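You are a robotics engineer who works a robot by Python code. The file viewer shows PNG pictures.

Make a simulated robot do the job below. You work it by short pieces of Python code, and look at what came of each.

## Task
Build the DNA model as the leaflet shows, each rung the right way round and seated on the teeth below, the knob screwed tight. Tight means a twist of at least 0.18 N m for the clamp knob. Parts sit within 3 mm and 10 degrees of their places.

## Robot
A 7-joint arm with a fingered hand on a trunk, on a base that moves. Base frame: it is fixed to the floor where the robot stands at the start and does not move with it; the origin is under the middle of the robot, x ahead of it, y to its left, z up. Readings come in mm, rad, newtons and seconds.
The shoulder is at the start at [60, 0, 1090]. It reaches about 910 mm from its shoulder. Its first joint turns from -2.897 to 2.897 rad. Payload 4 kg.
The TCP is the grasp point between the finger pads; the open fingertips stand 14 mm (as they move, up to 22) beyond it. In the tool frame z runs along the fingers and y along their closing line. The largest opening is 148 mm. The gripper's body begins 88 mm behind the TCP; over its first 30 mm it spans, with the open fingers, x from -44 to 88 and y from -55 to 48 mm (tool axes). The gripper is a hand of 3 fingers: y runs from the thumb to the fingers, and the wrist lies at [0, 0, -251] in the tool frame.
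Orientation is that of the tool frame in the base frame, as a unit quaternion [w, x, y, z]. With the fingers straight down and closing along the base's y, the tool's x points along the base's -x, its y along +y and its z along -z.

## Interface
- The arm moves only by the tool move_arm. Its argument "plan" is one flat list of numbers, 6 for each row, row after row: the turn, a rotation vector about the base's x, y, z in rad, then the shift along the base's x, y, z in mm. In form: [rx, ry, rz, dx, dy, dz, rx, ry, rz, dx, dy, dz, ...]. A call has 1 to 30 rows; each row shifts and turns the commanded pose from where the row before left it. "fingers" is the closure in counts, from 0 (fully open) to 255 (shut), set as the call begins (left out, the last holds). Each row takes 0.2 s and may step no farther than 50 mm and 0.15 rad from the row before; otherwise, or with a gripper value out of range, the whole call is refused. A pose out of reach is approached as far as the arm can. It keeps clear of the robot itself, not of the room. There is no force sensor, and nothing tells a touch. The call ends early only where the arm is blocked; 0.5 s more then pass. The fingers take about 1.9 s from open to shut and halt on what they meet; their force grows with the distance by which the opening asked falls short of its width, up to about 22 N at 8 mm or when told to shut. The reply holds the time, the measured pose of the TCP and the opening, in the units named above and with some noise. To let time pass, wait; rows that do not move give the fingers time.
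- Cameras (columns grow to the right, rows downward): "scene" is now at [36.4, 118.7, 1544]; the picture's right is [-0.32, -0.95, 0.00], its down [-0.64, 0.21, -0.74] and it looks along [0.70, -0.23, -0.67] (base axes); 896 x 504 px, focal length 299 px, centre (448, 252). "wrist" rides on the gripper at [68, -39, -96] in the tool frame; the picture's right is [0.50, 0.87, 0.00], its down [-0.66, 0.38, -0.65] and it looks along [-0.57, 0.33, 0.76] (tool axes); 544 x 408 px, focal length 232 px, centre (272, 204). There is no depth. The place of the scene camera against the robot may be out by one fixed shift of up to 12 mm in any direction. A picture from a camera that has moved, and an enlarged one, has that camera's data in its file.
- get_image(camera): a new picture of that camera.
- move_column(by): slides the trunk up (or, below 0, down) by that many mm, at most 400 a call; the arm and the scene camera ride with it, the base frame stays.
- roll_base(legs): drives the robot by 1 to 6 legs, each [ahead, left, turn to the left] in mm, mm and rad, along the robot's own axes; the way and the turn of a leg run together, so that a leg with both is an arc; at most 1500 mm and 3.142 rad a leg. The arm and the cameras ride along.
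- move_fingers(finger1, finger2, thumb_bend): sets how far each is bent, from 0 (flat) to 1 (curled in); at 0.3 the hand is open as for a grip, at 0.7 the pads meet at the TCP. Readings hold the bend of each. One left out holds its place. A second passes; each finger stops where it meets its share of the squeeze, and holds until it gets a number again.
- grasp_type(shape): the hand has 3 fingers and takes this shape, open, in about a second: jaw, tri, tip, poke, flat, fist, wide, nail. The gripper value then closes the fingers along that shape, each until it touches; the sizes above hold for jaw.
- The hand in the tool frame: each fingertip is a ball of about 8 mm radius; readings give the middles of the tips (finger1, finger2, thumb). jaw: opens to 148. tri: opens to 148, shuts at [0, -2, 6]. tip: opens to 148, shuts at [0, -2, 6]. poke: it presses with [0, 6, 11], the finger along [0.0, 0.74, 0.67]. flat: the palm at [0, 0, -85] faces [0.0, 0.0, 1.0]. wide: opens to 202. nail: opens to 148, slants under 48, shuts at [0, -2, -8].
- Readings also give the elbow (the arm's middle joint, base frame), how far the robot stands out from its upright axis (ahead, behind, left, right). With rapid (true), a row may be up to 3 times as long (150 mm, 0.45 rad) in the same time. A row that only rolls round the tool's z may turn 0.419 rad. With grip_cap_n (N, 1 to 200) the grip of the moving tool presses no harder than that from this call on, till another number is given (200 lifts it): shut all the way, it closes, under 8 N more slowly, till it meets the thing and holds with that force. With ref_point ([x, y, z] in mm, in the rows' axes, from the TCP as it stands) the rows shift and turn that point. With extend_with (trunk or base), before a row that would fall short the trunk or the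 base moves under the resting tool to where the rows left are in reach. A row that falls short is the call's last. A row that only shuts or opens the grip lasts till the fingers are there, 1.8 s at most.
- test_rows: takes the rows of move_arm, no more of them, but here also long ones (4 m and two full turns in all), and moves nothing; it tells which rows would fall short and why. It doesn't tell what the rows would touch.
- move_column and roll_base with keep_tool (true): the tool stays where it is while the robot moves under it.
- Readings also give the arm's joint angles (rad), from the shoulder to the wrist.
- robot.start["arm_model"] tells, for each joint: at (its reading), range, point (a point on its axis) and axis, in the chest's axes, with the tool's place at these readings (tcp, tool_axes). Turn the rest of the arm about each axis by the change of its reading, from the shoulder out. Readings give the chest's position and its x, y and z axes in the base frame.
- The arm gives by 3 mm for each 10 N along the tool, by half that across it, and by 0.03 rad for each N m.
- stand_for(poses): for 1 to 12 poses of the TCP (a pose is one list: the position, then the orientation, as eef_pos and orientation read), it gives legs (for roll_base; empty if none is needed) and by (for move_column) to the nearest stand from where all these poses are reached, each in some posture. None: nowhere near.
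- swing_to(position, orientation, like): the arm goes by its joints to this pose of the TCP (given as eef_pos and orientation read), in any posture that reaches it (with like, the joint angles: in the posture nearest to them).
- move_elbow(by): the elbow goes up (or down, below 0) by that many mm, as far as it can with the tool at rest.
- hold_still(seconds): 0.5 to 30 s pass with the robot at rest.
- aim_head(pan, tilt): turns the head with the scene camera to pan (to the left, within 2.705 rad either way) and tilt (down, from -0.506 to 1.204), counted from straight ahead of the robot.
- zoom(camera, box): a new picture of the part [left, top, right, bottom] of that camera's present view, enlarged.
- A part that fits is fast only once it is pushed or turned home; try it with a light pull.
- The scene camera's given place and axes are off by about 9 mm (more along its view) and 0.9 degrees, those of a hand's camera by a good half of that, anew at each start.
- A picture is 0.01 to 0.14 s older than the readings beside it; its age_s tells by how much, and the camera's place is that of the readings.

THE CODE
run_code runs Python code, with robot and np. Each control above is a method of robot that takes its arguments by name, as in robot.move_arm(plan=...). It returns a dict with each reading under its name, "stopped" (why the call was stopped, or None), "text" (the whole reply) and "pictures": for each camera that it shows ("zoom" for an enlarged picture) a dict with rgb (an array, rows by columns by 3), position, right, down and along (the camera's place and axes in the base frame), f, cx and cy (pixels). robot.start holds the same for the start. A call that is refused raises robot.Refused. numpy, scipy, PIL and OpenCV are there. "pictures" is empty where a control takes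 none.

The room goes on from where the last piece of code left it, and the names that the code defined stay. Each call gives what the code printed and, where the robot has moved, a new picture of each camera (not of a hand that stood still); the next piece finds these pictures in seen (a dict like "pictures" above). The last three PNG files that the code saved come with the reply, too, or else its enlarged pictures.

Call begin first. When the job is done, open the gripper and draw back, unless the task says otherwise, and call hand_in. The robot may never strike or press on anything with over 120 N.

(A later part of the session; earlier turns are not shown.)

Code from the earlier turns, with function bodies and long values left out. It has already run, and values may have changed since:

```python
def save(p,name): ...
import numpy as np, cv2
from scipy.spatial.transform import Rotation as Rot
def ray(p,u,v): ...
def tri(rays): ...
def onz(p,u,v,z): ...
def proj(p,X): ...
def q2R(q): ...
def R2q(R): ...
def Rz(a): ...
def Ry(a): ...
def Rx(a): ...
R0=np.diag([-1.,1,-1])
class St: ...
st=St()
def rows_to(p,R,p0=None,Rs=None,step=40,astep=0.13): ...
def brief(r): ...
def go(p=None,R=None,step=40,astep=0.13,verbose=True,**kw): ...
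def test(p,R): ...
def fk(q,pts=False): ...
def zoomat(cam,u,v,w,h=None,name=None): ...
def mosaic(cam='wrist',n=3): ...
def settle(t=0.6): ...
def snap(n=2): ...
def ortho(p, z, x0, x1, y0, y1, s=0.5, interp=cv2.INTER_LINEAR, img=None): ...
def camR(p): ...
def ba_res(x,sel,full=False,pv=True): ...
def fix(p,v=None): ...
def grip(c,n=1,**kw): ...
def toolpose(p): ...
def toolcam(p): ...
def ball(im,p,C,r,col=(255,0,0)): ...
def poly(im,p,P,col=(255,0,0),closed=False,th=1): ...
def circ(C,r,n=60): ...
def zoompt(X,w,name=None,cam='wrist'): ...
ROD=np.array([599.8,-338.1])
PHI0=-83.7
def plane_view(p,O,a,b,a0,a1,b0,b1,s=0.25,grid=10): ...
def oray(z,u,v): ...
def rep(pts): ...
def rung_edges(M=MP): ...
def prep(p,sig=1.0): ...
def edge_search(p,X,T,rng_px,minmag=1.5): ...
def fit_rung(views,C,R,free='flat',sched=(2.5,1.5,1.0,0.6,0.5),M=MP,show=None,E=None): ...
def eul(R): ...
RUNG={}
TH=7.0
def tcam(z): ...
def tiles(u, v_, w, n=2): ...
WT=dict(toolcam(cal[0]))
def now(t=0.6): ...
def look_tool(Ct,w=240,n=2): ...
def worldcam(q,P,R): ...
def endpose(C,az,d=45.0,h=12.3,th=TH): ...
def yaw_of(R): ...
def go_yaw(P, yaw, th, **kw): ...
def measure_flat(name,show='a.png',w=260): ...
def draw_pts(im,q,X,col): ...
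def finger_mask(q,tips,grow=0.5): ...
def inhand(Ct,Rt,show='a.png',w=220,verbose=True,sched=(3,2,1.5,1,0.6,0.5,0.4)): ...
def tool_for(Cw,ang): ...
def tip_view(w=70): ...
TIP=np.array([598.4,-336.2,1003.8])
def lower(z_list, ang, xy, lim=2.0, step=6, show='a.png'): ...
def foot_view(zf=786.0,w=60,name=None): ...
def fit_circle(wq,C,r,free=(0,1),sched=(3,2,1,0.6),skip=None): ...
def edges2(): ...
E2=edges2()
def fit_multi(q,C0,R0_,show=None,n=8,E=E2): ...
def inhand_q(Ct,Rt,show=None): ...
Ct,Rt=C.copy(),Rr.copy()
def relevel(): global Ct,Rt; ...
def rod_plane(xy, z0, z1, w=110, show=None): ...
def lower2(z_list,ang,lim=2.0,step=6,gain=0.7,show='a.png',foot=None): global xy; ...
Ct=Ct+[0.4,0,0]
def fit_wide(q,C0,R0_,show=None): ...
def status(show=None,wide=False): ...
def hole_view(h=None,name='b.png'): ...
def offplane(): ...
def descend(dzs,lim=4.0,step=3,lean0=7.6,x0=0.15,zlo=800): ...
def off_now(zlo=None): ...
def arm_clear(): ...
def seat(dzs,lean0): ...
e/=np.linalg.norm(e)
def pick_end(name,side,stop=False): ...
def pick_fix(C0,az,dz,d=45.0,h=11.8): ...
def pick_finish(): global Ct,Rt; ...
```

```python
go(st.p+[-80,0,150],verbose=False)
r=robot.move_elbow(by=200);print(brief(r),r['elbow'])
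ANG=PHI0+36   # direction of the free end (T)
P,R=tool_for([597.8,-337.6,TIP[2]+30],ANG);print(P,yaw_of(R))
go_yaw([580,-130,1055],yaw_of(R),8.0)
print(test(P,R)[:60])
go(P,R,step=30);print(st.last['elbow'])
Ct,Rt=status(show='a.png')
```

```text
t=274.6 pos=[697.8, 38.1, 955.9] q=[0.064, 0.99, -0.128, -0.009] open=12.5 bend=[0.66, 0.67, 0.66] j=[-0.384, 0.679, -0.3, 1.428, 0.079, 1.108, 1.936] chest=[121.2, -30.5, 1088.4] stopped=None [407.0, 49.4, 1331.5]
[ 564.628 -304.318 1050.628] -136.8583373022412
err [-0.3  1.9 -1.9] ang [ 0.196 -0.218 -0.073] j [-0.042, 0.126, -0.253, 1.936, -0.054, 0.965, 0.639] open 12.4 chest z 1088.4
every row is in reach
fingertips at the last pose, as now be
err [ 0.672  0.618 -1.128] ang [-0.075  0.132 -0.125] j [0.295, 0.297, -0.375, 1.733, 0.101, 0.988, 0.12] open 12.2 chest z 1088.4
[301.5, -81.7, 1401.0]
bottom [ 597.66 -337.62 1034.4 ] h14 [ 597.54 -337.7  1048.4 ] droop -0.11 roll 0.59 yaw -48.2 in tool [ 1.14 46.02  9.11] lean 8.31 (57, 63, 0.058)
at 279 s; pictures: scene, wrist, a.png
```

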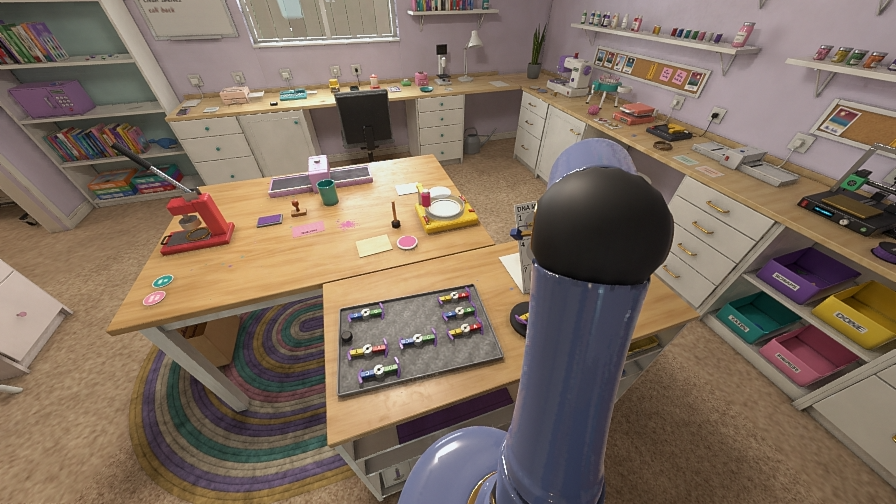

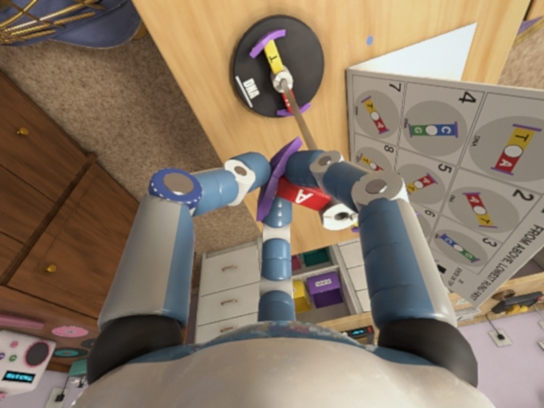

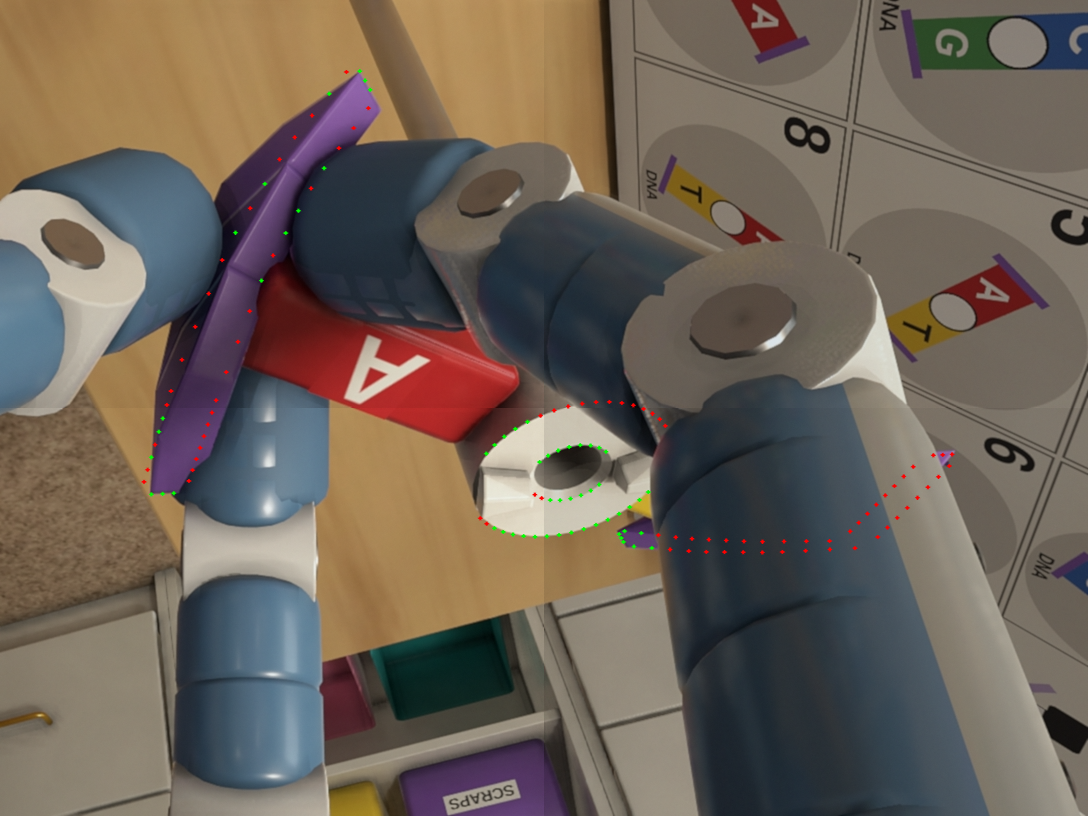

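```python
q=st.q;res_=[]
rng=np.random.default_rng(1)
for i in range(40):
    C0,R0_=st.track;piv=C0+R0_@[0,0,22];dR=Rot.from_rotvec(np.radians(rng.normal(0,1.5,3))).as_matrix()
    d=piv-q['position'];d/=np.linalg.norm(d)
    C=piv+dR@(C0-piv)+d*rng.normal(0,1.5)
    C,R,qual=fit_rung([q],C,dR@R0_,'full',sched=(1.2,0.8,0.5,0.35,0.3),E=E2)
    res_.append((qual,C,R))
res_.sort(key=lambda a:-a[0][0]+a[0][2]*100)
for qual,C,R in res_[:12]: print(qual,(C+R@[0,0,14]).round(2),np.degrees(R[:2,2]).round(2),np.degrees(R[0,0]).round(2))
fit_rung([q],res_[0][1],res_[0][2],'full',sched=(0.3,),E=E2,show='a.png');
```

```text
(67, 69, 0.039) [-0.14 47.77 11.08] [-0.07  8.03] -1.36
(67, 69, 0.04) [-0.14 47.77 11.08] [-0.07  8.03] -1.36
(67, 69, 0.04) [-0.14 47.77 11.08] [-0.07  8.03] -1.36
(67, 69, 0.04) [-0.14 47.77 11.08] [-0.07  8.03] -1.36
(67, 69, 0.04) [-0.14 47.77 11.08] [-0.07  8.03] -1.36
(67, 69, 0.04) [-0.14 47.77 11.08] [-0.07  8.03] -1.36
(66, 69, 0.034) [-0.12 47.74 11.05] [-0.05  8.05] -1.36
(68, 69, 0.09) [ 0.8  47.16 10.14] [-1.71  7.51] -2.39
(68, 69, 0.09) [ 0.8  47.16 10.15] [-1.71  7.51] -2.39
(63, 64, 0.053) [ 0.83 46.47  9.62] [-0.22  8.26] -1.39
(61, 62, 0.044) [ 0.81 46.68  9.79] [-0.88  8.16] -3.08
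(61, 65, 0.05) [ 0.85 46.64  9.75] [-0.9   8.25] -3.08
at 279 s; pictures: a.png
```

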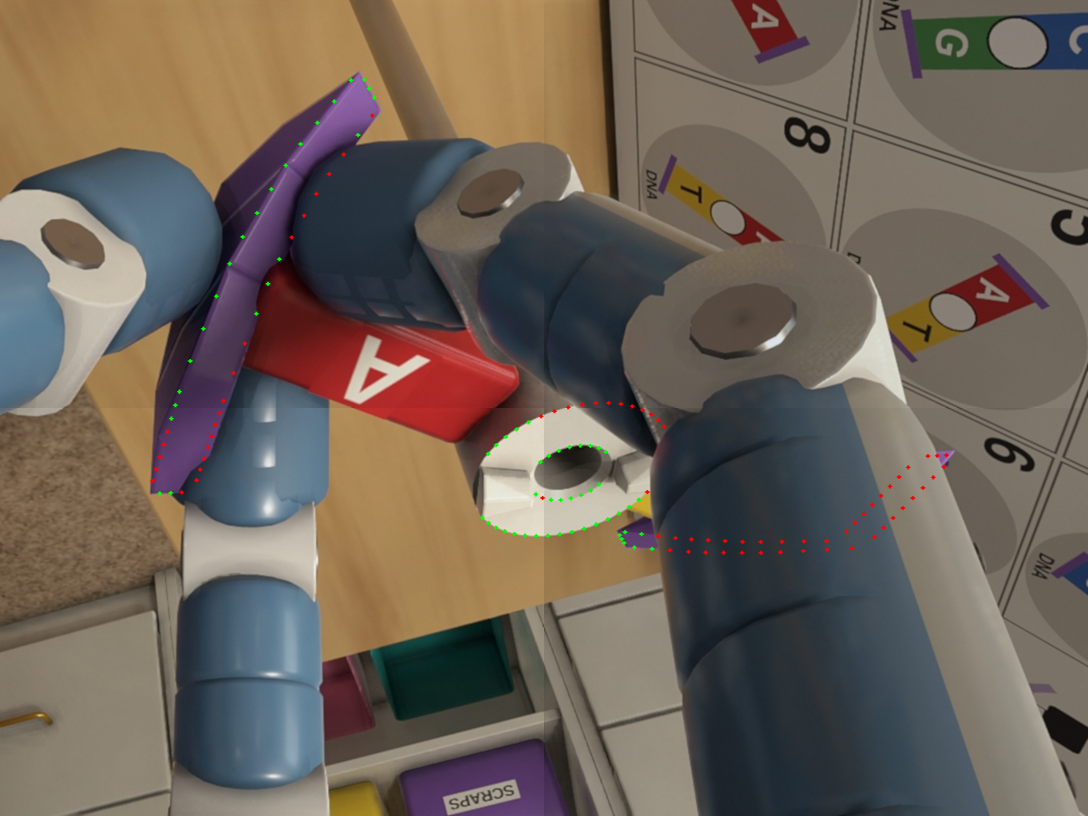

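```python
def finger_spheres(tips):
    S_=[]
    for t in tips:
        rt=np.hypot(t[0],t[1]);u=np.array([t[0],t[1],0])/rt
        chain=[(rt,t[2],7.5),(rt+5.5,t[2]-6,9.0),(rt+12.5,t[2]-17,8),(54+(rt-23)*0.35,-40,8.7),(38,-88,9)]
        for (r0,z0,a0),(r1,z1,a1) in zip(chain[:-1],chain[1:]):
            for s_ in np.linspace(0,1,7): S_.append(np.r_[u*(r0+(r1-r0)*s_)+[0,0,z0+(z1-z0)*s_],a0+(a1-a0)*s_])
    return np.array(S_)
def visible(q,X,S_):
    d=X-q['position'];L=np.linalg.norm(d,axis=1);d=d/L[:,None];c=S_[:,:3]-q['position']
    t=np.minimum(d@c.T,L[:,None]-4);dist=np.linalg.norm(c[None]-d[:,None,:]*t[...,None],axis=2)
    return (dist>S_[:,3]).all(1)
def fit_multi(q,C0,R0_,show=None,n=14,E=E2,rod=False):
    q.pop('mask',None);S_=finger_spheres(st.tips)
    if rod or getattr(st,'rod_up',0)>0:
        hs=np.arange(24,22+max(3,getattr(st,'rod_up',0)),3.);S_=np.r_[S_,np.c_[C0+hs[:,None]*R0_[:,2],0*hs+4.3]]
    v=visible(q,C0+E[0]@R0_.T,S_);E=(E[0][v],E[1][v],E[2][v])
    rng=np.random.default_rng(0);best=None
    for i in range(n):
        dR=Rot.from_rotvec(np.radians(rng.normal(0,1.2,3))*(i>0)).as_matrix()
        piv=C0+R0_@[0,0,22] if i%2 else np.array([0,5,6.]);d=piv-q['position'];d/=np.linalg.norm(d)
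        C=piv+dR@(C0-piv)+d*rng.normal(0,1.4)*(i>0)
        C,R,qual=fit_rung([q],C,dR@R0_,'full',sched=(1.5,0.9,0.5,0.35,0.3),E=E)
        sc=qual[0]-qual[2]*100
        if best is None or sc>best[0]: best=(sc,C,R,qual)
    return fit_rung([q],best[1],best[2],'full',sched=(0.3,0.3),show=show,E=E)
_status=status
def status(show=None,wide=False):
    st.rod_up=max(0,TIP[2]-(st.p+st.R@st.track[0])[2]-22) if np.linalg.norm((st.p+st.R@st.track[0])[:2]-TIP[:2])<8 else 0
    return _status(show,wide)
st.track=(res_[0][1],res_[0][2]);st.stack=812
Ct,Rt=status(show='a.png')
P,R=tool_for([597.8,-337.6,TIP[2]+5],ANG);go(P,R,step=8,verbose=False)
Ct,Rt=status(show='a.png')
def off_now(h=4):
    C,Rr=st.track;b=st.p+st.R@C
    if TIP[2]-b[2]>65: n,o,x,ql=rod_plane(b[:2],b[2]+32,b[2]+min(TIP[2]-b[2]-13,60),w=90)
    else: n,o,x,ql=rod_plane(b[:2],min(st.stack+12,b[2]-75),b[2]-45,w=90)
    st.n=st.R@n;st.rodx=x
    return (C+Rr@[0,0,h]-o)@n,ql
print(off_now(),st.n,st.rodx)
print(fit_circle(foot_view(812.,name='b.png'),np.r_[597.8,-337.6,812],13,skip=132))
```

```text
bottom [ 598.08 -339.89 1032.82] h14 [ 597.96 -339.89 1046.82] droop -0.36 roll 0.36 yaw -48.2 in tool [-0.06 47.65 10.94] lean 8.07 (71, 74, 0.05)
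bottom [ 597.84 -337.75 1008.68] h14 [ 597.83 -337.76 1022.68] droop -0.03 roll 0.06 yaw -47.7 in tool [-0.15 47.76 11.08] lean 8.05 (70, 73, 0.047)
(np.float64(-1.0769969883606159), (87, 92)) [0.983 0.184 0.001] [ 1.205 -0.078  0.032]
(array([ 599.492, -338.632,  812.   ]), (45, 46))
at 281 s; pictures: scene, wrist, a.png, b.png
```

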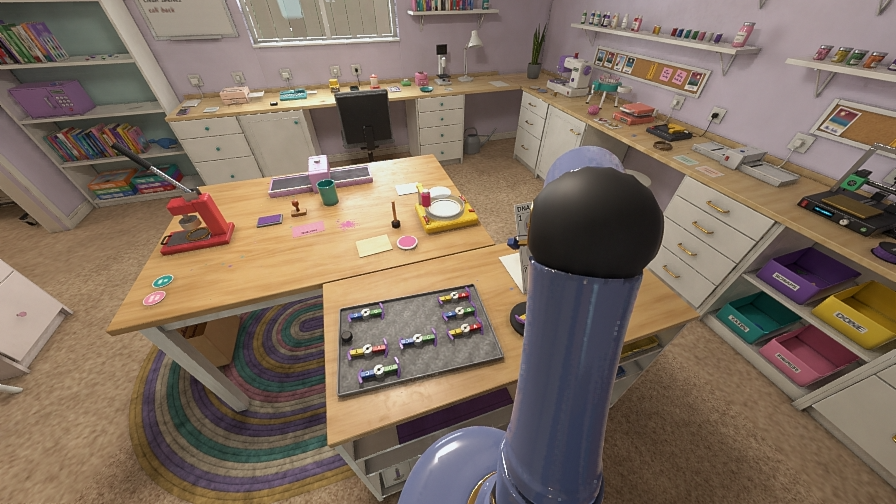

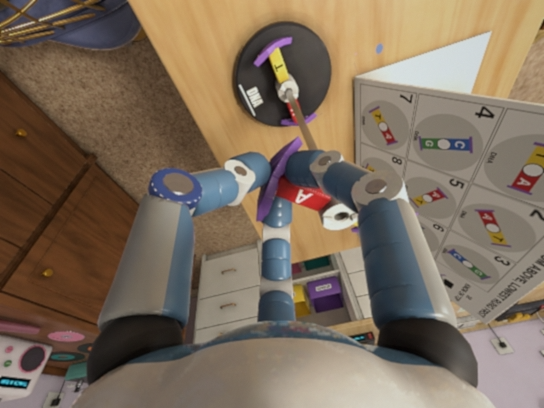

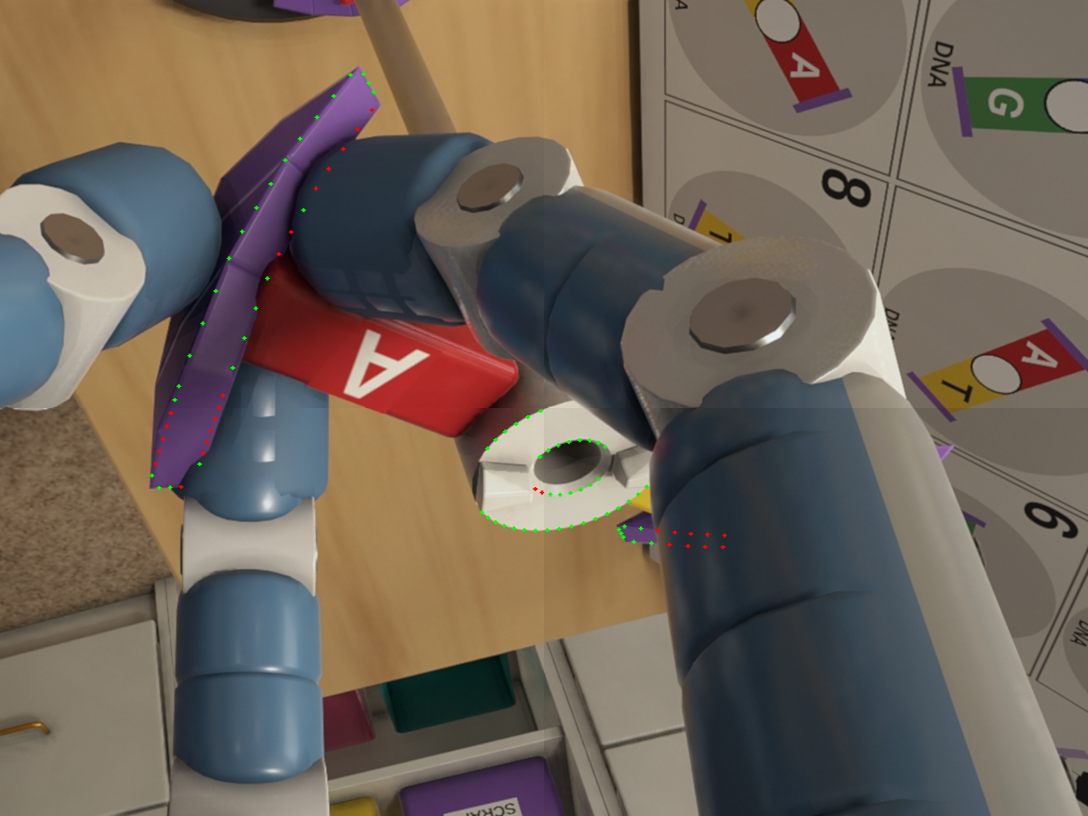

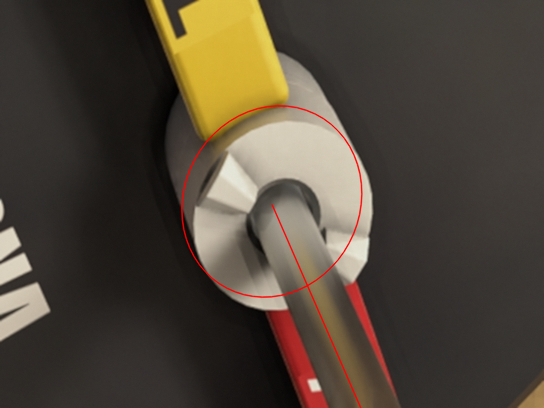

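```python
def hub(): return st.p+st.R@st.track[0]
def lean(): return float(np.degrees(st.track[1][1,2]))
def align(tol=0.25):
    for i in range(4):
        d,ql=off_now();print('   off %.2f'%d,ql)
        if abs(d)<tol or ql[0]<30: break
        go(st.p-st.n*[1,1,0]*d,verbose=False);status()
def relieve(lean0,thr=1.2):
    seq=[0.7,-1.4,2.0,-2.6,1.3];k=0
    for it in range(9):
        drag=lean0-lean()
        if drag<thr: return True
        d,ql=off_now();n=st.n*[1,1,0];v=np.array([-n[1],n[0],0]);v*=np.sign(v@(st.R@WT['along']))
        if abs(d)>0.35 and ql[0]>30 and it<6 and it%2==0: mv=-n*np.clip(d*1.3,-0.9,0.9)
        elif k<len(seq): mv=v*seq[k]*st.vsign;k+=1
        else: break
        print('   drag %.1f off %.2f move'%(drag,d),mv.round(2));go(st.p+mv,step=0.7,verbose=False);status(show='a.png')
    return lean0-lean()<thr
def thread(zs,lean0):
    for z in zs:
        dz=hub()[2]-z
        if dz>0.3: go(st.p+[0,0,-dz],step=3,verbose=False);status(show='a.png')
        if lean0-lean()>4.5: print('halt: cocked');return False
        if not relieve(lean0): print('halt: stuck');return False
    return True
st.vsign=1
go(st.p+[1.25,-0.6,0],verbose=False);status();align()
L0=lean();T=TIP[2]
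thread([T,T-2.5,T-4,T-5.5,T-8,T-12,T-15,T-16.5,T-18,T-20,T-24],L0)
```

```text
bottom [ 599.09 -338.35 1008.68] h14 [ 599.08 -338.35 1022.68] droop -0.02 roll 0.03 yaw -47.7 in tool [-0.14 47.76 11.09] lean 8.05 (72, 76, 0.047)
   off 0.43 (87, 89)
bottom [ 598.67 -338.42 1008.68] h14 [ 598.65 -338.43 1022.68] droop -0.03 roll 0.06 yaw -47.7 in tool [-0.14 47.76 11.08] lean 8.04 (70, 75, 0.05)
   off -0.00 (87, 89)
bottom [ 598.85 -337.94 1004.1 ] h14 [ 598.69 -338.01 1018.1 ] droop -0.23 roll 0.70 yaw -48.1 in tool [ 0.17 47.53 10.75] lean 7.83 (69, 69, 0.056)
bottom [ 598.87 -338.04 1001.25] h14 [ 598.69 -338.1  1015.25] droop -0.31 roll 0.68 yaw -48.1 in tool [ 0.11 47.58 10.81] lean 7.74 (68, 69, 0.057)
bottom [ 598.69 -338.54  999.48] h14 [ 598.66 -338.53 1013.48] droop -0.11 roll 0.04 yaw -47.7 in tool [-0.21 47.83 11.16] lean 7.96 (69, 72, 0.042)
bottom [ 598.87 -338.08  998.6 ] h14 [ 598.7  -338.13 1012.59] droop -0.33 roll 0.65 yaw -48.1 in tool [ 0.1  47.61 10.84] lean 7.73 (67, 70, 0.058)
bottom [ 598.68 -338.55  995.5 ] h14 [ 598.67 -338.53 1009.5 ] droop -0.08 roll -0.03 yaw -47.7 in tool [-0.2  47.83 11.17] lean 7.99 (69, 73, 0.044)
bottom [ 598.67 -338.45  991.85] h14 [ 598.65 -338.46 1005.85] droop -0.03 roll 0.06 yaw -47.7 in tool [-0.16 47.78 11.11] lean 8.05 (68, 72, 0.049)
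bottom [ 598.66 -338.46  988.79] h14 [ 598.65 -338.46 1002.79] droop -0.02 roll 0.06 yaw -47.7 in tool [-0.17 47.78 11.12] lean 8.05 (69, 74, 0.046)
bottom [ 598.67 -338.47  987.3 ] h14 [ 598.66 -338.47 1001.3 ] droop -0.02 roll 0.04 yaw -47.7 in tool [-0.17 47.79 11.12] lean 8.05 (69, 73, 0.055)
bottom [ 598.66 -338.43  985.83] h14 [ 598.66 -338.43  999.83] droop 0.00 roll -0.02 yaw -47.7 in tool [-0.14 47.76 11.09] lean 8.08 (69, 75, 0.048)
bottom [ 598.82 -337.92  984.11] h14 [ 598.67 -337.98  998.11] droop -0.20 roll 0.62 yaw -48.0 in tool [ 0.18 47.5  10.73] lean 7.86 (68, 72, 0.056)
bottom [ 598.65 -338.4   979.48] h14 [ 598.66 -338.4   993.48] droop 0.03 roll -0.03 yaw -47.7 in tool [-0.12 47.75 11.09] lean 8.11 (65, 70, 0.045)
at 295 s; pictures: scene, wrist, a.png
```

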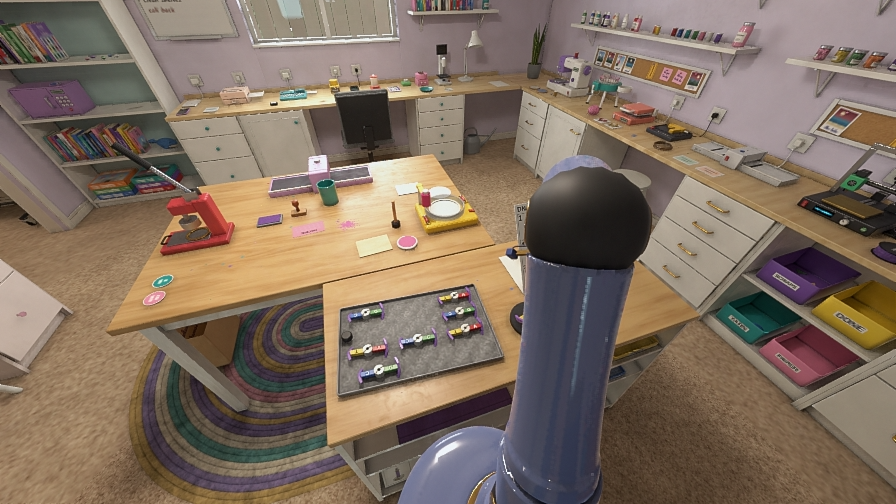

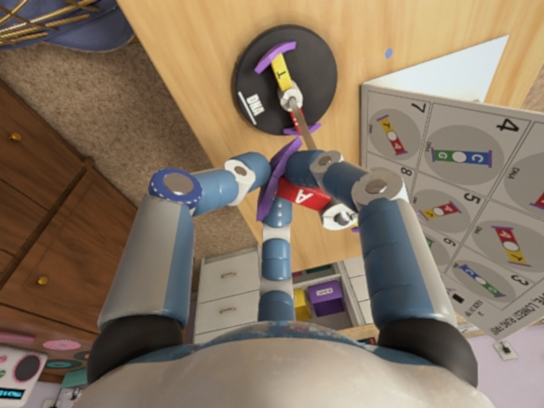

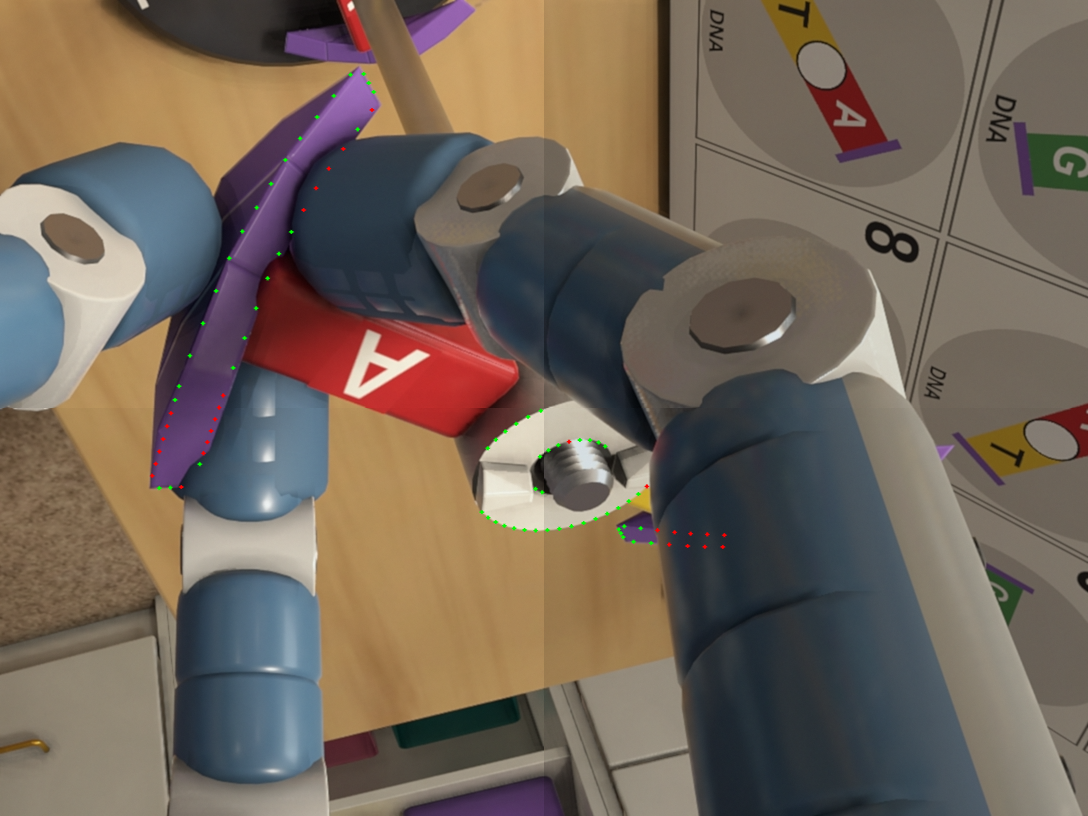

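```python
def slide_down(zseat,L0):
    z=hub()[2];zs=list(np.arange(z-6,zseat+8,-11))+[zseat+5,zseat+2.5]
    return thread(zs,L0)
ok=slide_down(811.6,L0)
if ok: seat([1.5,1.2,1.2,1.2,1.2],L0)
```

```text
bottom [ 598.67 -338.55  973.37] h14 [ 598.67 -338.54  987.37] droop -0.01 roll -0.04 yaw -47.7 in tool [-0.2  47.84 11.21] lean 8.06 (56, 62, 0.049)
bottom [ 599.82 -338.38  963.32] h14 [ 599.64 -338.19  977.32] droop -1.09 roll 0.00 yaw -46.7 in tool [ 0.73 48.36 10.45] lean 7.00 (52, 53, 0.044)
bottom [ 598.87 -336.71  951.81] h14 [ 598.81 -336.85  965.81] droop 0.27 roll 0.55 yaw -49.3 in tool [ 1.06 46.88  9.91] lean 8.31 (53, 55, 0.045)
bottom [ 598.83 -336.98  940.4 ] h14 [ 598.8  -337.06  954.4 ] droop 0.14 roll 0.29 yaw -49.1 in tool [ 0.91 47.01 10.01] lean 8.20 (57, 59, 0.045)
bottom [ 598.87 -336.79  929.58] h14 [ 598.8  -336.9   943.58] droop 0.17 roll 0.53 yaw -49.2 in tool [ 1.02 46.92  9.91] lean 8.21 (55, 56, 0.049)
bottom [ 599.03 -336.83  918.28] h14 [ 598.92 -337.01  932.28] droop 0.25 roll 0.81 yaw -48.6 in tool [ 1.03 47.05 10.13] lean 8.28 (55, 60, 0.065)
bottom [ 598.95 -337.02  907.38] h14 [ 598.91 -337.17  921.38] droop 0.35 roll 0.52 yaw -48.5 in tool [ 0.91 47.14 10.25] lean 8.40 (59, 59, 0.06)
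bottom [ 598.92 -336.58  896.74] h14 [ 598.83 -336.8   910.74] droop 0.45 roll 0.86 yaw -48.9 in tool [ 1.11 46.86  9.95] lean 8.48 (58, 60, 0.056)
bottom [ 599.19 -338.5   884.25] h14 [ 599.21 -338.48  898.25] droop -0.00 roll -0.11 yaw -47.1 in tool [ 0.23 48.15 11.38] lean 8.07 (57, 59, 0.033)
bottom [ 598.92 -336.44  875.8 ] h14 [ 598.84 -336.65  889.8 ] droop 0.43 roll 0.78 yaw -49.3 in tool [ 1.22 46.76  9.85] lean 8.45 (53, 53, 0.046)
bottom [ 598.84 -336.49  863.51] h14 [ 598.8  -336.65  877.51] droop 0.39 roll 0.54 yaw -49.5 in tool [ 1.19 46.75  9.83] lean 8.43 (52, 53, 0.043)
bottom [ 598.93 -338.36  851.36] h14 [ 598.96 -338.35  865.36] droop 0.03 roll -0.12 yaw -47.6 in tool [ 0.13 47.91 11.12] lean 8.11 (54, 57, 0.048)
bottom [ 598.98 -338.46  841.37] h14 [ 598.99 -338.46  855.37] droop 0.02 roll -0.04 yaw -47.5 in tool [ 0.08 47.99 11.25] lean 8.10 (53, 54, 0.043)
bottom [ 599.02 -338.56  830.41] h14 [ 599.01 -338.56  844.41] droop -0.03 roll 0.02 yaw -47.5 in tool [ 0.03 48.07 11.34] lean 8.04 (52, 54, 0.046)
bottom [ 598.93 -338.5   816.66] h14 [ 598.94 -338.5   830.66] droop 0.04 roll -0.03 yaw -47.6 in tool [ 0.02 47.99 11.26] lean 8.11 (53, 55, 0.041)
bottom [ 599.09 -338.44  814.26] h14 [ 599.05 -338.41  828.26] droop -0.20 roll 0.04 yaw -47.4 in tool [ 0.16 48.02 11.1 ] lean 7.88 (52, 55, 0.044)
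bottom [ 599.09 -338.49  812.48] h14 [ 599.06 -338.51  826.48] droop -0.01 roll 0.16 yaw -47.4 in tool [ 0.1  48.06 11.39] lean 8.06 (53, 56, 0.049)
bottom [ 599.18 -338.53  812.43] h14 [ 598.97 -338.33  826.42] droop -1.17 roll 0.09 yaw -47.5 in tool [ 0.15 48.03 10.23] lean 6.91 (53, 53, 0.046)
bottom [ 599.37 -338.55  812.18] h14 [ 598.98 -338.19  826.17] droop -2.18 roll 0.16 yaw -47.4 in tool [ 0.26 48.07  9.28] lean 5.91 (56, 57, 0.054)
contact
at 323 s; pictures: scene, wrist, a.png
```

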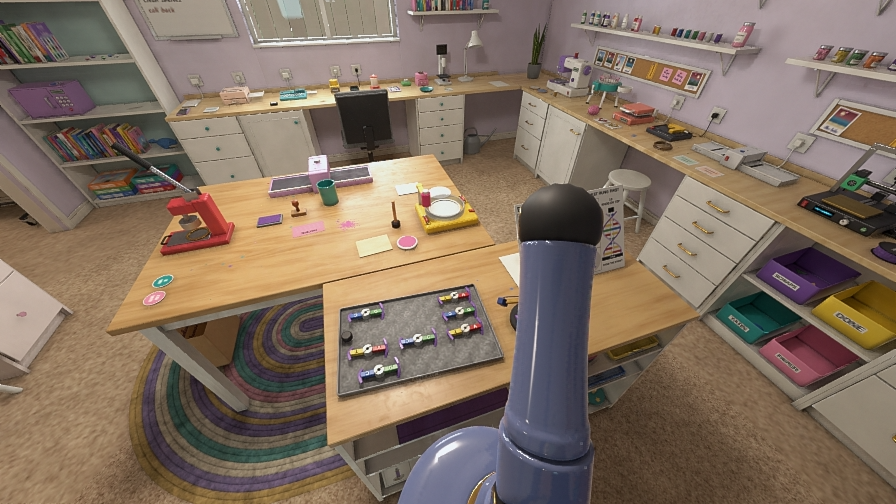

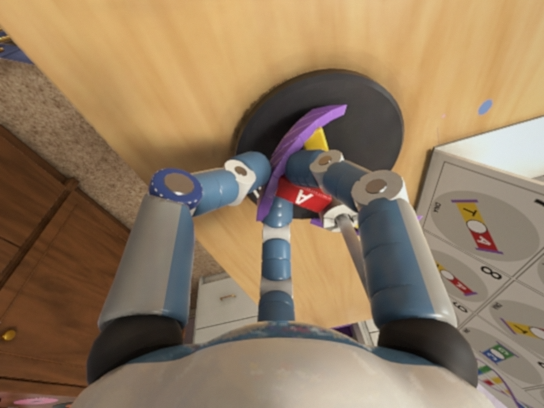

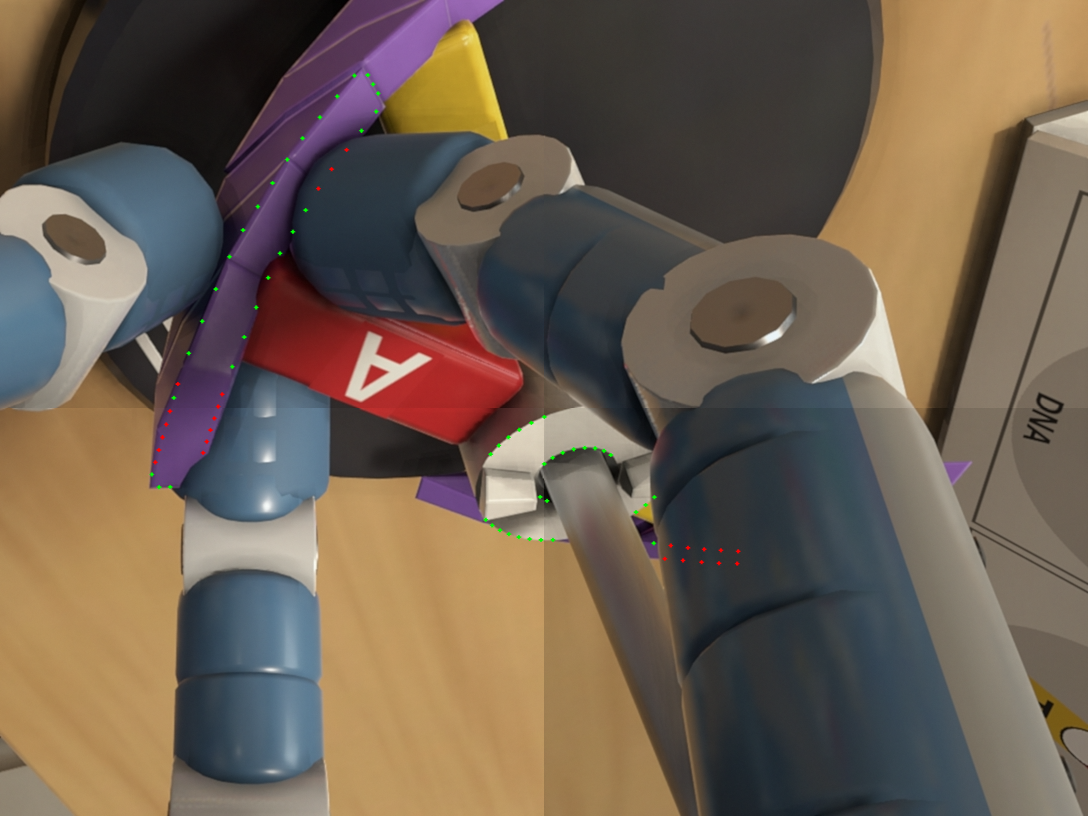

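```python
def release_end(back=1.8):
    go(st.p+[0,0,back],verbose=False)
    grip(203);status(wide=False)
    go(st.p+[0,0,30],step=6,verbose=False)
    e=st.R[:,1]*[1,1,0];e/=np.linalg.norm(e)
    go(st.p-e*25+[0,0,10],step=10,verbose=False)
    go([st.p[0],st.p[1],1050],step=30,verbose=False)
release_end()
go([590,-150,1050],Rz(yaw_of(st.R))@Rx(TH)@R0,verbose=False)
pick_end('R2','left')
z=zoompt(np.r_[ROD,815],80,name='b.png',cam='scene')
```

```text
bottom [ 599.2  -338.57  812.89] h14 [ 599.18 -338.69  826.89] droop 0.30 roll 0.40 yaw -47.8 in tool [ 0.06 48.41 10.42] lean 8.36 (73, 76, 0.056)
rung at [ 692.53 -133.55  765.4 ] az 85.6 tilt [-0.44 -0.56] (66, 72, 0.051) off [ 0.63 -0.04  3.17] elbow [467.4, 7.0, 1262.3]
at 335 s; pictures: scene, wrist, a.png, b.png
```

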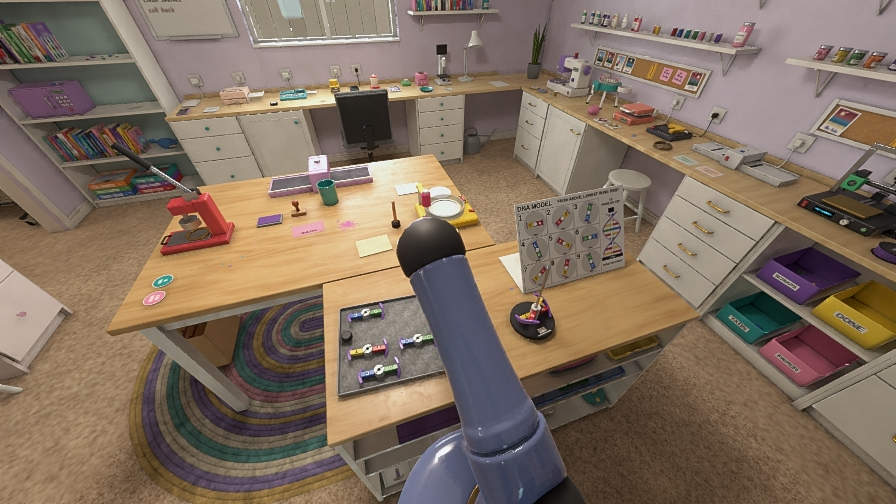

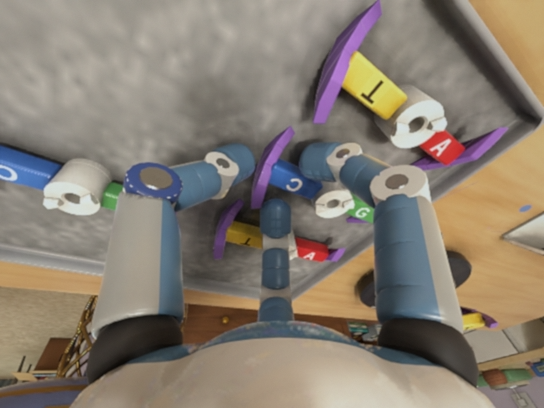

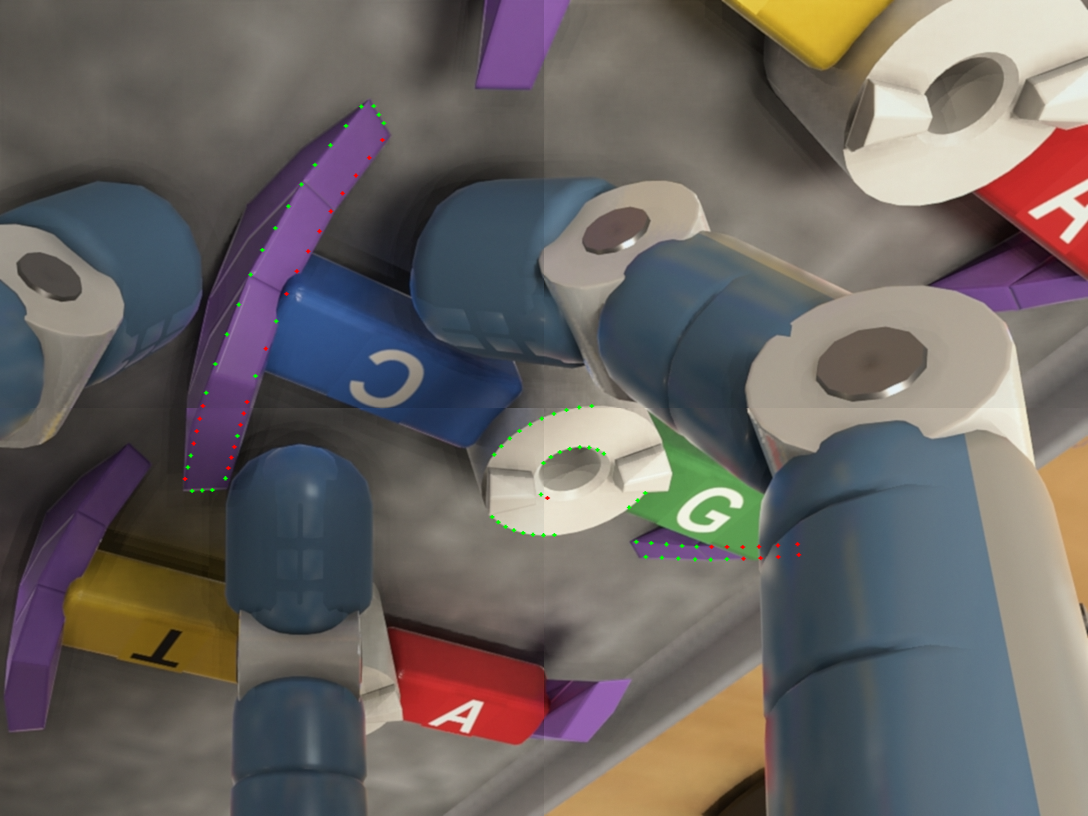

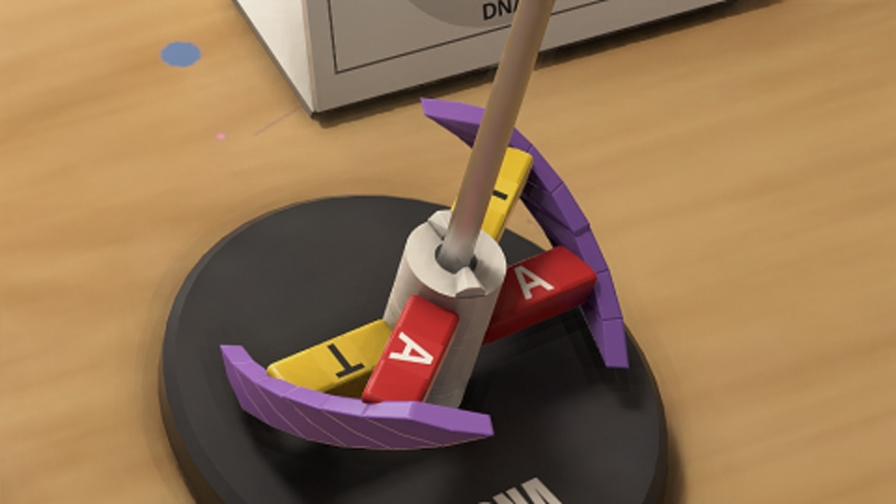

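```python
def carry_end(ang,k):
    global Ct,Rt,ANG
    ANG=ang
    go(np.r_[st.p[:2]*0.7+np.array([600,0])*0.3,950],verbose=False)
    if st.last['elbow'][2]<1300: r=robot.move_elbow(by=200);st.last=r
    P,R=tool_for([598.6,-338.2,TIP[2]+30],ang)
    go_yaw([580,-130,1055],yaw_of(R),8.0,verbose=False)
    t=test(P,R);assert t.startswith('every'),t
    go(P,R,step=30,verbose=False);print('elbow',st.last['elbow'],'j',st.last['joint angles'])
    Ct,Rt=status()
    P,R=tool_for([598.6,-338.2,TIP[2]+5],ang);go(P,R,step=8,verbose=False)
    Ct,Rt=status(show='a.png')
    st.stack=790.0+22.4*(k-1)
    d,ql=off_now();f,fq=fit_circle(foot_view(st.stack,name='b.png'),np.r_[hub()[:2],st.stack],13,skip=ang)
    n=st.n*[1,1,0];v=np.array([-n[1],n[0],0]);print('off',d,ql,'foot',f,fq,'along view',(f-hub())@v)
    st.fix=-n*d+v*0.6*((f-hub())@v)*(fq[0]>25)
st.rod_up=0
pick_finish()
carry_end(PHI0+72,3)
```

```text
rung at [ 692.65 -133.42  765.61] az 85.5 tilt [-0.4  -0.61] (82, 84, 0.046) off [0.76 0.08 3.39] elbow [467.4, 7.0, 1262.3]
rung at [ 691.93 -133.89  765.5 ] az 85.4 tilt [-0.43 -0.5 ] (90, 93, 0.052) off [-0.63 -0.48 -0.11] elbow [471.0, 6.5, 1255.1]
rung at [ 692.34 -134.29  764.04] az 85.8 tilt [-0.37 -0.35] (85, 89, 0.047) off [ 0.12 -0.38 -1.45] elbow [474.3, 7.2, 1255.1]
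rung at [ 692.18 -135.06  762.9 ] az 85.7 tilt [-0.22  0.06] (86, 89, 0.049) off [-0.07 -0.78 -1.15] elbow [476.7, 2.8, 1254.2]
opening 15.7
bottom [ 692.21 -134.79  764.05] h14 [ 692.17 -134.7   778.05] droop -0.35 roll 0.18 yaw -93.9 in tool [-0.13 45.35  9.34] lean 6.64 (76, 80, 0.047)
bottom [ 690.65 -136.11  791.26] h14 [ 690.73 -136.36  805.26] droop 1.01 roll -0.41 yaw -94.6 in tool [-1.45 46.76 12.33] lean 7.98 (70, 71, 0.052)
elbow [305.1, -99.9, 1397.5] j [0.424, 0.325, -0.358, 1.686, 0.22, 1.045, -0.658]
bottom [ 598.15 -337.1  1033.54] h14 [ 598.72 -337.31 1047.53] droop 2.47 roll 0.39 yaw -11.6 in tool [-0.56 46.67 12.6 ] lean 10.42 (79, 81, 0.042)
bottom [ 598.71 -338.15 1009.16] h14 [ 598.6  -338.13 1023.16] droop -0.46 roll 0.04 yaw -11.7 in tool [-0.5  46.72 12.24] lean 9.96 (80, 82, 0.042)
off -0.22988469447459986 (92, 92) foot [ 598.509 -337.631  834.8  ] (43, 45) along view 0.5051035814652561
at 351 s; pictures: scene, wrist, a.png, b.png
```

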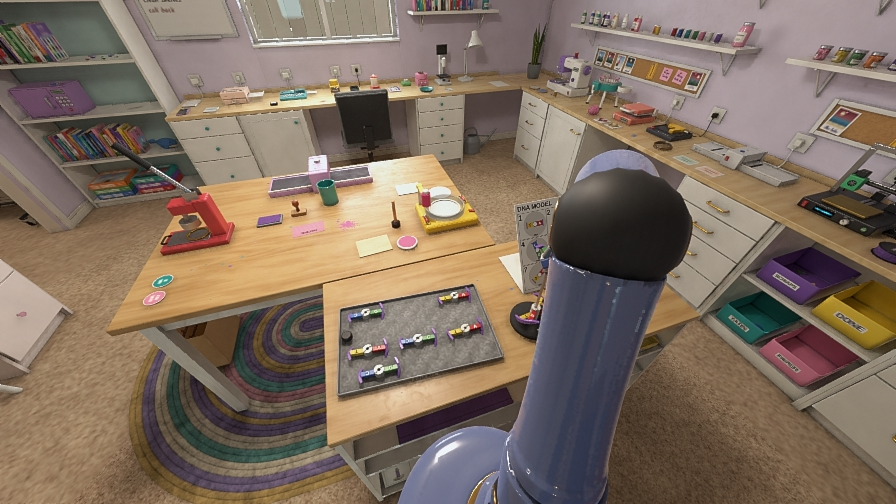

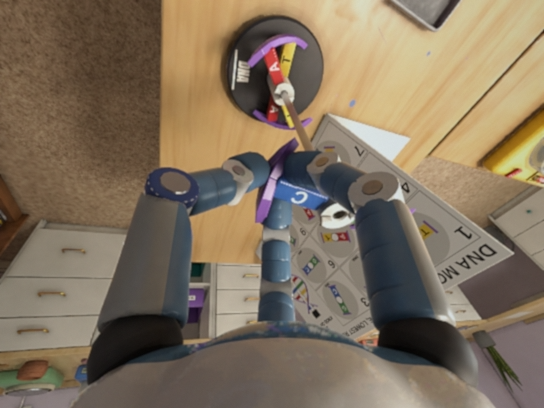

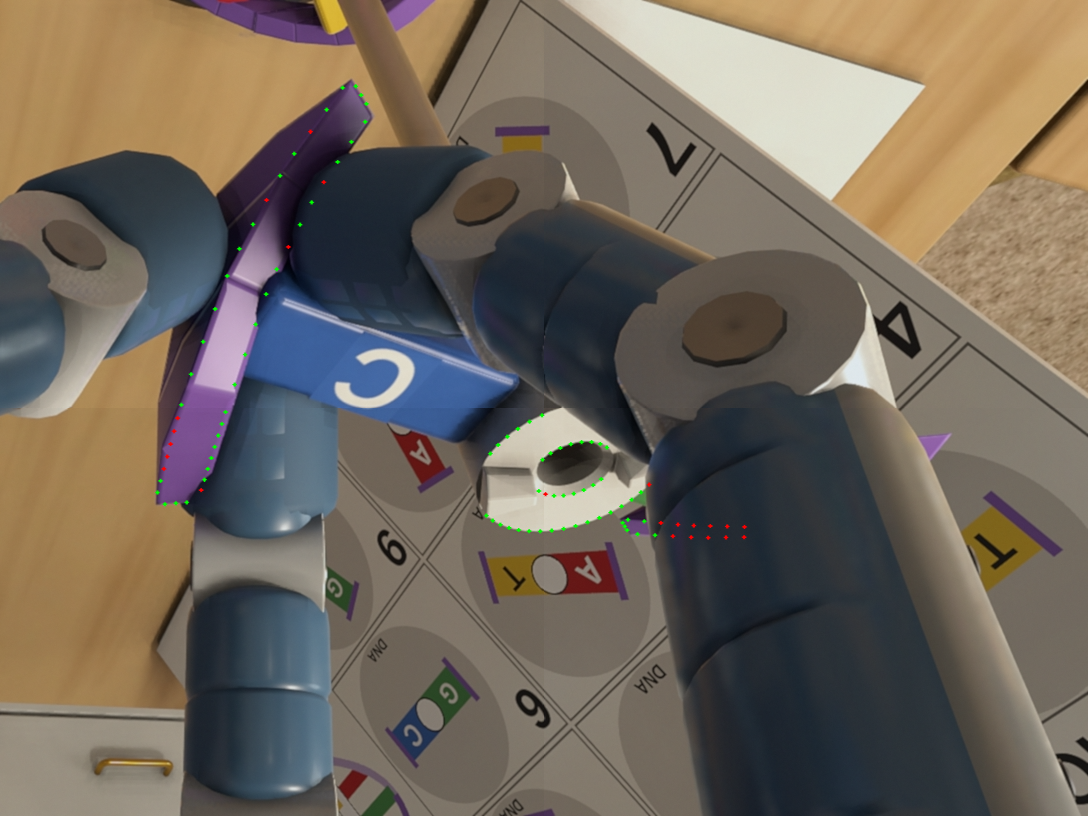

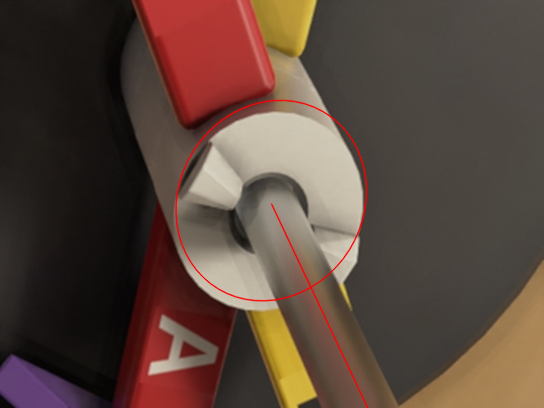

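```python
def place_end():
    global L0
    go(st.p+st.fix,verbose=False);status();align()
    L0=lean();T=TIP[2]
    if not thread([T,T-2.5,T-4,T-5.5,T-9,T-14,T-16,T-17.5,T-19.5,T-24],L0): return False
    if not slide_down(st.stack,L0): return False
    return seat([1.5,1.2,1.2,1.2,1.2],L0)
print(place_end())
```

```text
bottom [ 598.7  -337.8  1009.12] h14 [ 598.58 -337.79 1023.12] droop -0.47 roll 0.03 yaw -11.7 in tool [-0.51 46.76 12.29] lean 9.96 (80, 81, 0.038)
   off -0.21 (89, 93)
bottom [ 598.8  -337.84 1004.19] h14 [ 598.51 -337.8  1018.19] droop -1.21 roll 0.07 yaw -11.6 in tool [-0.54 46.76 11.89] lean 9.23 (79, 80, 0.041)
bottom [ 598.87 -337.84 1001.51] h14 [ 598.53 -337.67 1015.51] droop -1.49 roll -0.39 yaw -11.5 in tool [-0.41 46.79 11.69] lean 8.95 (80, 82, 0.038)
bottom [ 598.87 -337.8  1000.2 ] h14 [ 598.43 -337.6  1014.19] droop -1.90 roll -0.43 yaw -11.6 in tool [-0.36 46.75 11.28] lean 8.54 (78, 80, 0.039)
   drag 1.4 off 0.54 move [-0.49 -0.5  -0.  ]
bottom [ 598.39 -338.29  999.88] h14 [ 598.02 -338.11 1013.87] droop -1.60 roll -0.44 yaw -11.5 in tool [-0.35 46.78 11.61] lean 8.85 (79, 79, 0.033)
bottom [ 598.29 -338.2   998.37] h14 [ 597.95 -338.   1012.36] droop -1.53 roll -0.52 yaw -11.5 in tool [-0.26 46.7  11.52] lean 8.91 (79, 81, 0.039)
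bottom [ 598.36 -338.19  994.62] h14 [ 598.05 -338.   1008.61] droop -1.43 roll -0.53 yaw -11.4 in tool [-0.24 46.76 11.72] lean 9.01 (78, 79, 0.03)
bottom [ 598.45 -338.25  989.74] h14 [ 598.13 -338.06 1003.74] droop -1.47 roll -0.50 yaw -11.3 in tool [-0.29 46.84 11.79] lean 8.97 (78, 79, 0.036)
bottom [ 598.39 -338.26  987.65] h14 [ 598.15 -338.06 1001.65] droop -1.11 roll -0.58 yaw -11.4 in tool [-0.28 46.84 11.94] lean 9.33 (78, 78, 0.035)
bottom [ 598.61 -338.02  985.93] h14 [ 598.45 -337.92  999.92] droop -0.74 roll -0.28 yaw -11.0 in tool [-0.08 47.02 12.35] lean 9.69 (75, 77, 0.045)
bottom [ 598.58 -337.95  984.29] h14 [ 598.43 -337.87  998.29] droop -0.65 roll -0.22 yaw -11.0 in tool [-0.04 47.   12.35] lean 9.78 (72, 75, 0.041)
bottom [ 598.62 -337.62  979.68] h14 [ 598.55 -337.46  993.68] droop -0.41 roll -0.59 yaw -10.6 in tool [ 0.38 47.01 12.47] lean 10.01 (65, 66, 0.041)
bottom [ 598.8  -337.64  973.69] h14 [ 598.65 -337.55  987.69] droop -0.65 roll -0.28 yaw -10.5 in tool [ 0.32 47.13 12.49] lean 9.78 (56, 58, 0.061)
bottom [ 598.41 -338.06  963.73] h14 [ 598.12 -337.57  977.72] droop -1.58 roll -1.73 yaw -11.2 in tool [ 0.19 46.81 11.37] lean 8.85 (58, 63, 0.037)
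bottom [ 598.55 -338.33  951.41] h14 [ 598.25 -337.93  965.4 ] droop -1.52 roll -1.36 yaw -11.3 in tool [-0.14 46.95 11.68] lean 8.91 (61, 62, 0.048)
bottom [ 598.47 -338.19  940.79] h14 [ 598.19 -337.77  954.78] droop -1.46 roll -1.47 yaw -11.3 in tool [ 0.01 46.89 11.56] lean 8.98 (62, 63, 0.048)
bottom [ 598.51 -337.88  928.75] h14 [ 598.46 -337.81  942.75] droop -0.29 roll -0.23 yaw -11.0 in tool [ 0.02 46.98 12.52] lean 10.13 (60, 63, 0.062)
bottom [ 598.42 -338.04  918.43] h14 [ 598.43 -337.91  932.43] droop -0.06 roll -0.56 yaw -11.0 in tool [-0.07 46.93 12.77] lean 10.36 (60, 64, 0.061)
bottom [ 598.46 -338.01  907.68] h14 [ 598.44 -337.91  921.68] droop -0.16 roll -0.39 yaw -10.9 in tool [-0.08 46.94 12.77] lean 10.26 (63, 65, 0.063)
bottom [ 598.46 -337.95  896.7 ] h14 [ 598.46 -337.82  910.7 ] droop -0.10 roll -0.52 yaw -10.8 in tool [ 0.02 46.94 12.76] lean 10.32 (63, 66, 0.064)
bottom [ 598.22 -337.98  886.08] h14 [ 598.16 -337.73  900.08] droop -0.41 roll -0.94 yaw -11.3 in tool [ 0.04 46.71 12.31] lean 10.02 (62, 65, 0.066)
bottom [ 598.02 -337.67  874.55] h14 [ 598.08 -337.43  888.55] droop 0.05 roll -1.01 yaw -11.1 in tool [ 0.32 46.55 12.42] lean 10.46 (61, 66, 0.048)
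bottom [ 598.16 -337.65  863.63] h14 [ 598.15 -337.59  877.63] droop -0.08 roll -0.20 yaw -10.7 in tool [ 0.18 46.64 12.49] lean 10.34 (62, 63, 0.066)
bottom [ 598.72 -338.68  852.41] h14 [ 598.53 -338.46  866.4 ] droop -0.93 roll -0.74 yaw -10.8 in tool [-0.6  47.12 12.87] lean 9.50 (59, 62, 0.048)
bottom [ 597.88 -337.94  840.41] h14 [ 597.86 -337.73  854.41] droop -0.25 roll -0.83 yaw -11.5 in tool [-0.02 46.45 12.12] lean 10.17 (60, 60, 0.056)
bottom [ 598.22 -337.98  837.07] h14 [ 598.14 -337.74  851.07] droop -0.51 roll -0.92 yaw -11.2 in tool [ 0.03 46.68 12.4 ] lean 9.92 (59, 61, 0.047)
bottom [ 598.24 -337.98  835.56] h14 [ 598.15 -337.75  849.55] droop -0.52 roll -0.86 yaw -11.2 in tool [ 0.02 46.69 12.41] lean 9.90 (58, 60, 0.042)
bottom [ 598.05 -337.64  835.43] h14 [ 597.78 -337.41  849.43] droop -1.24 roll -0.70 yaw -11.2 in tool [ 0.28 46.46 11.28] lean 9.19 (59, 63, 0.06)
bottom [ 598.25 -337.67  835.08] h14 [ 597.7  -337.47  849.07] droop -2.35 roll -0.36 yaw -11.1 in tool [ 0.2  46.55 10.44] lean 8.10 (59, 62, 0.048)
contact
True
at 390 s; pictures: scene, wrist, a.png
```

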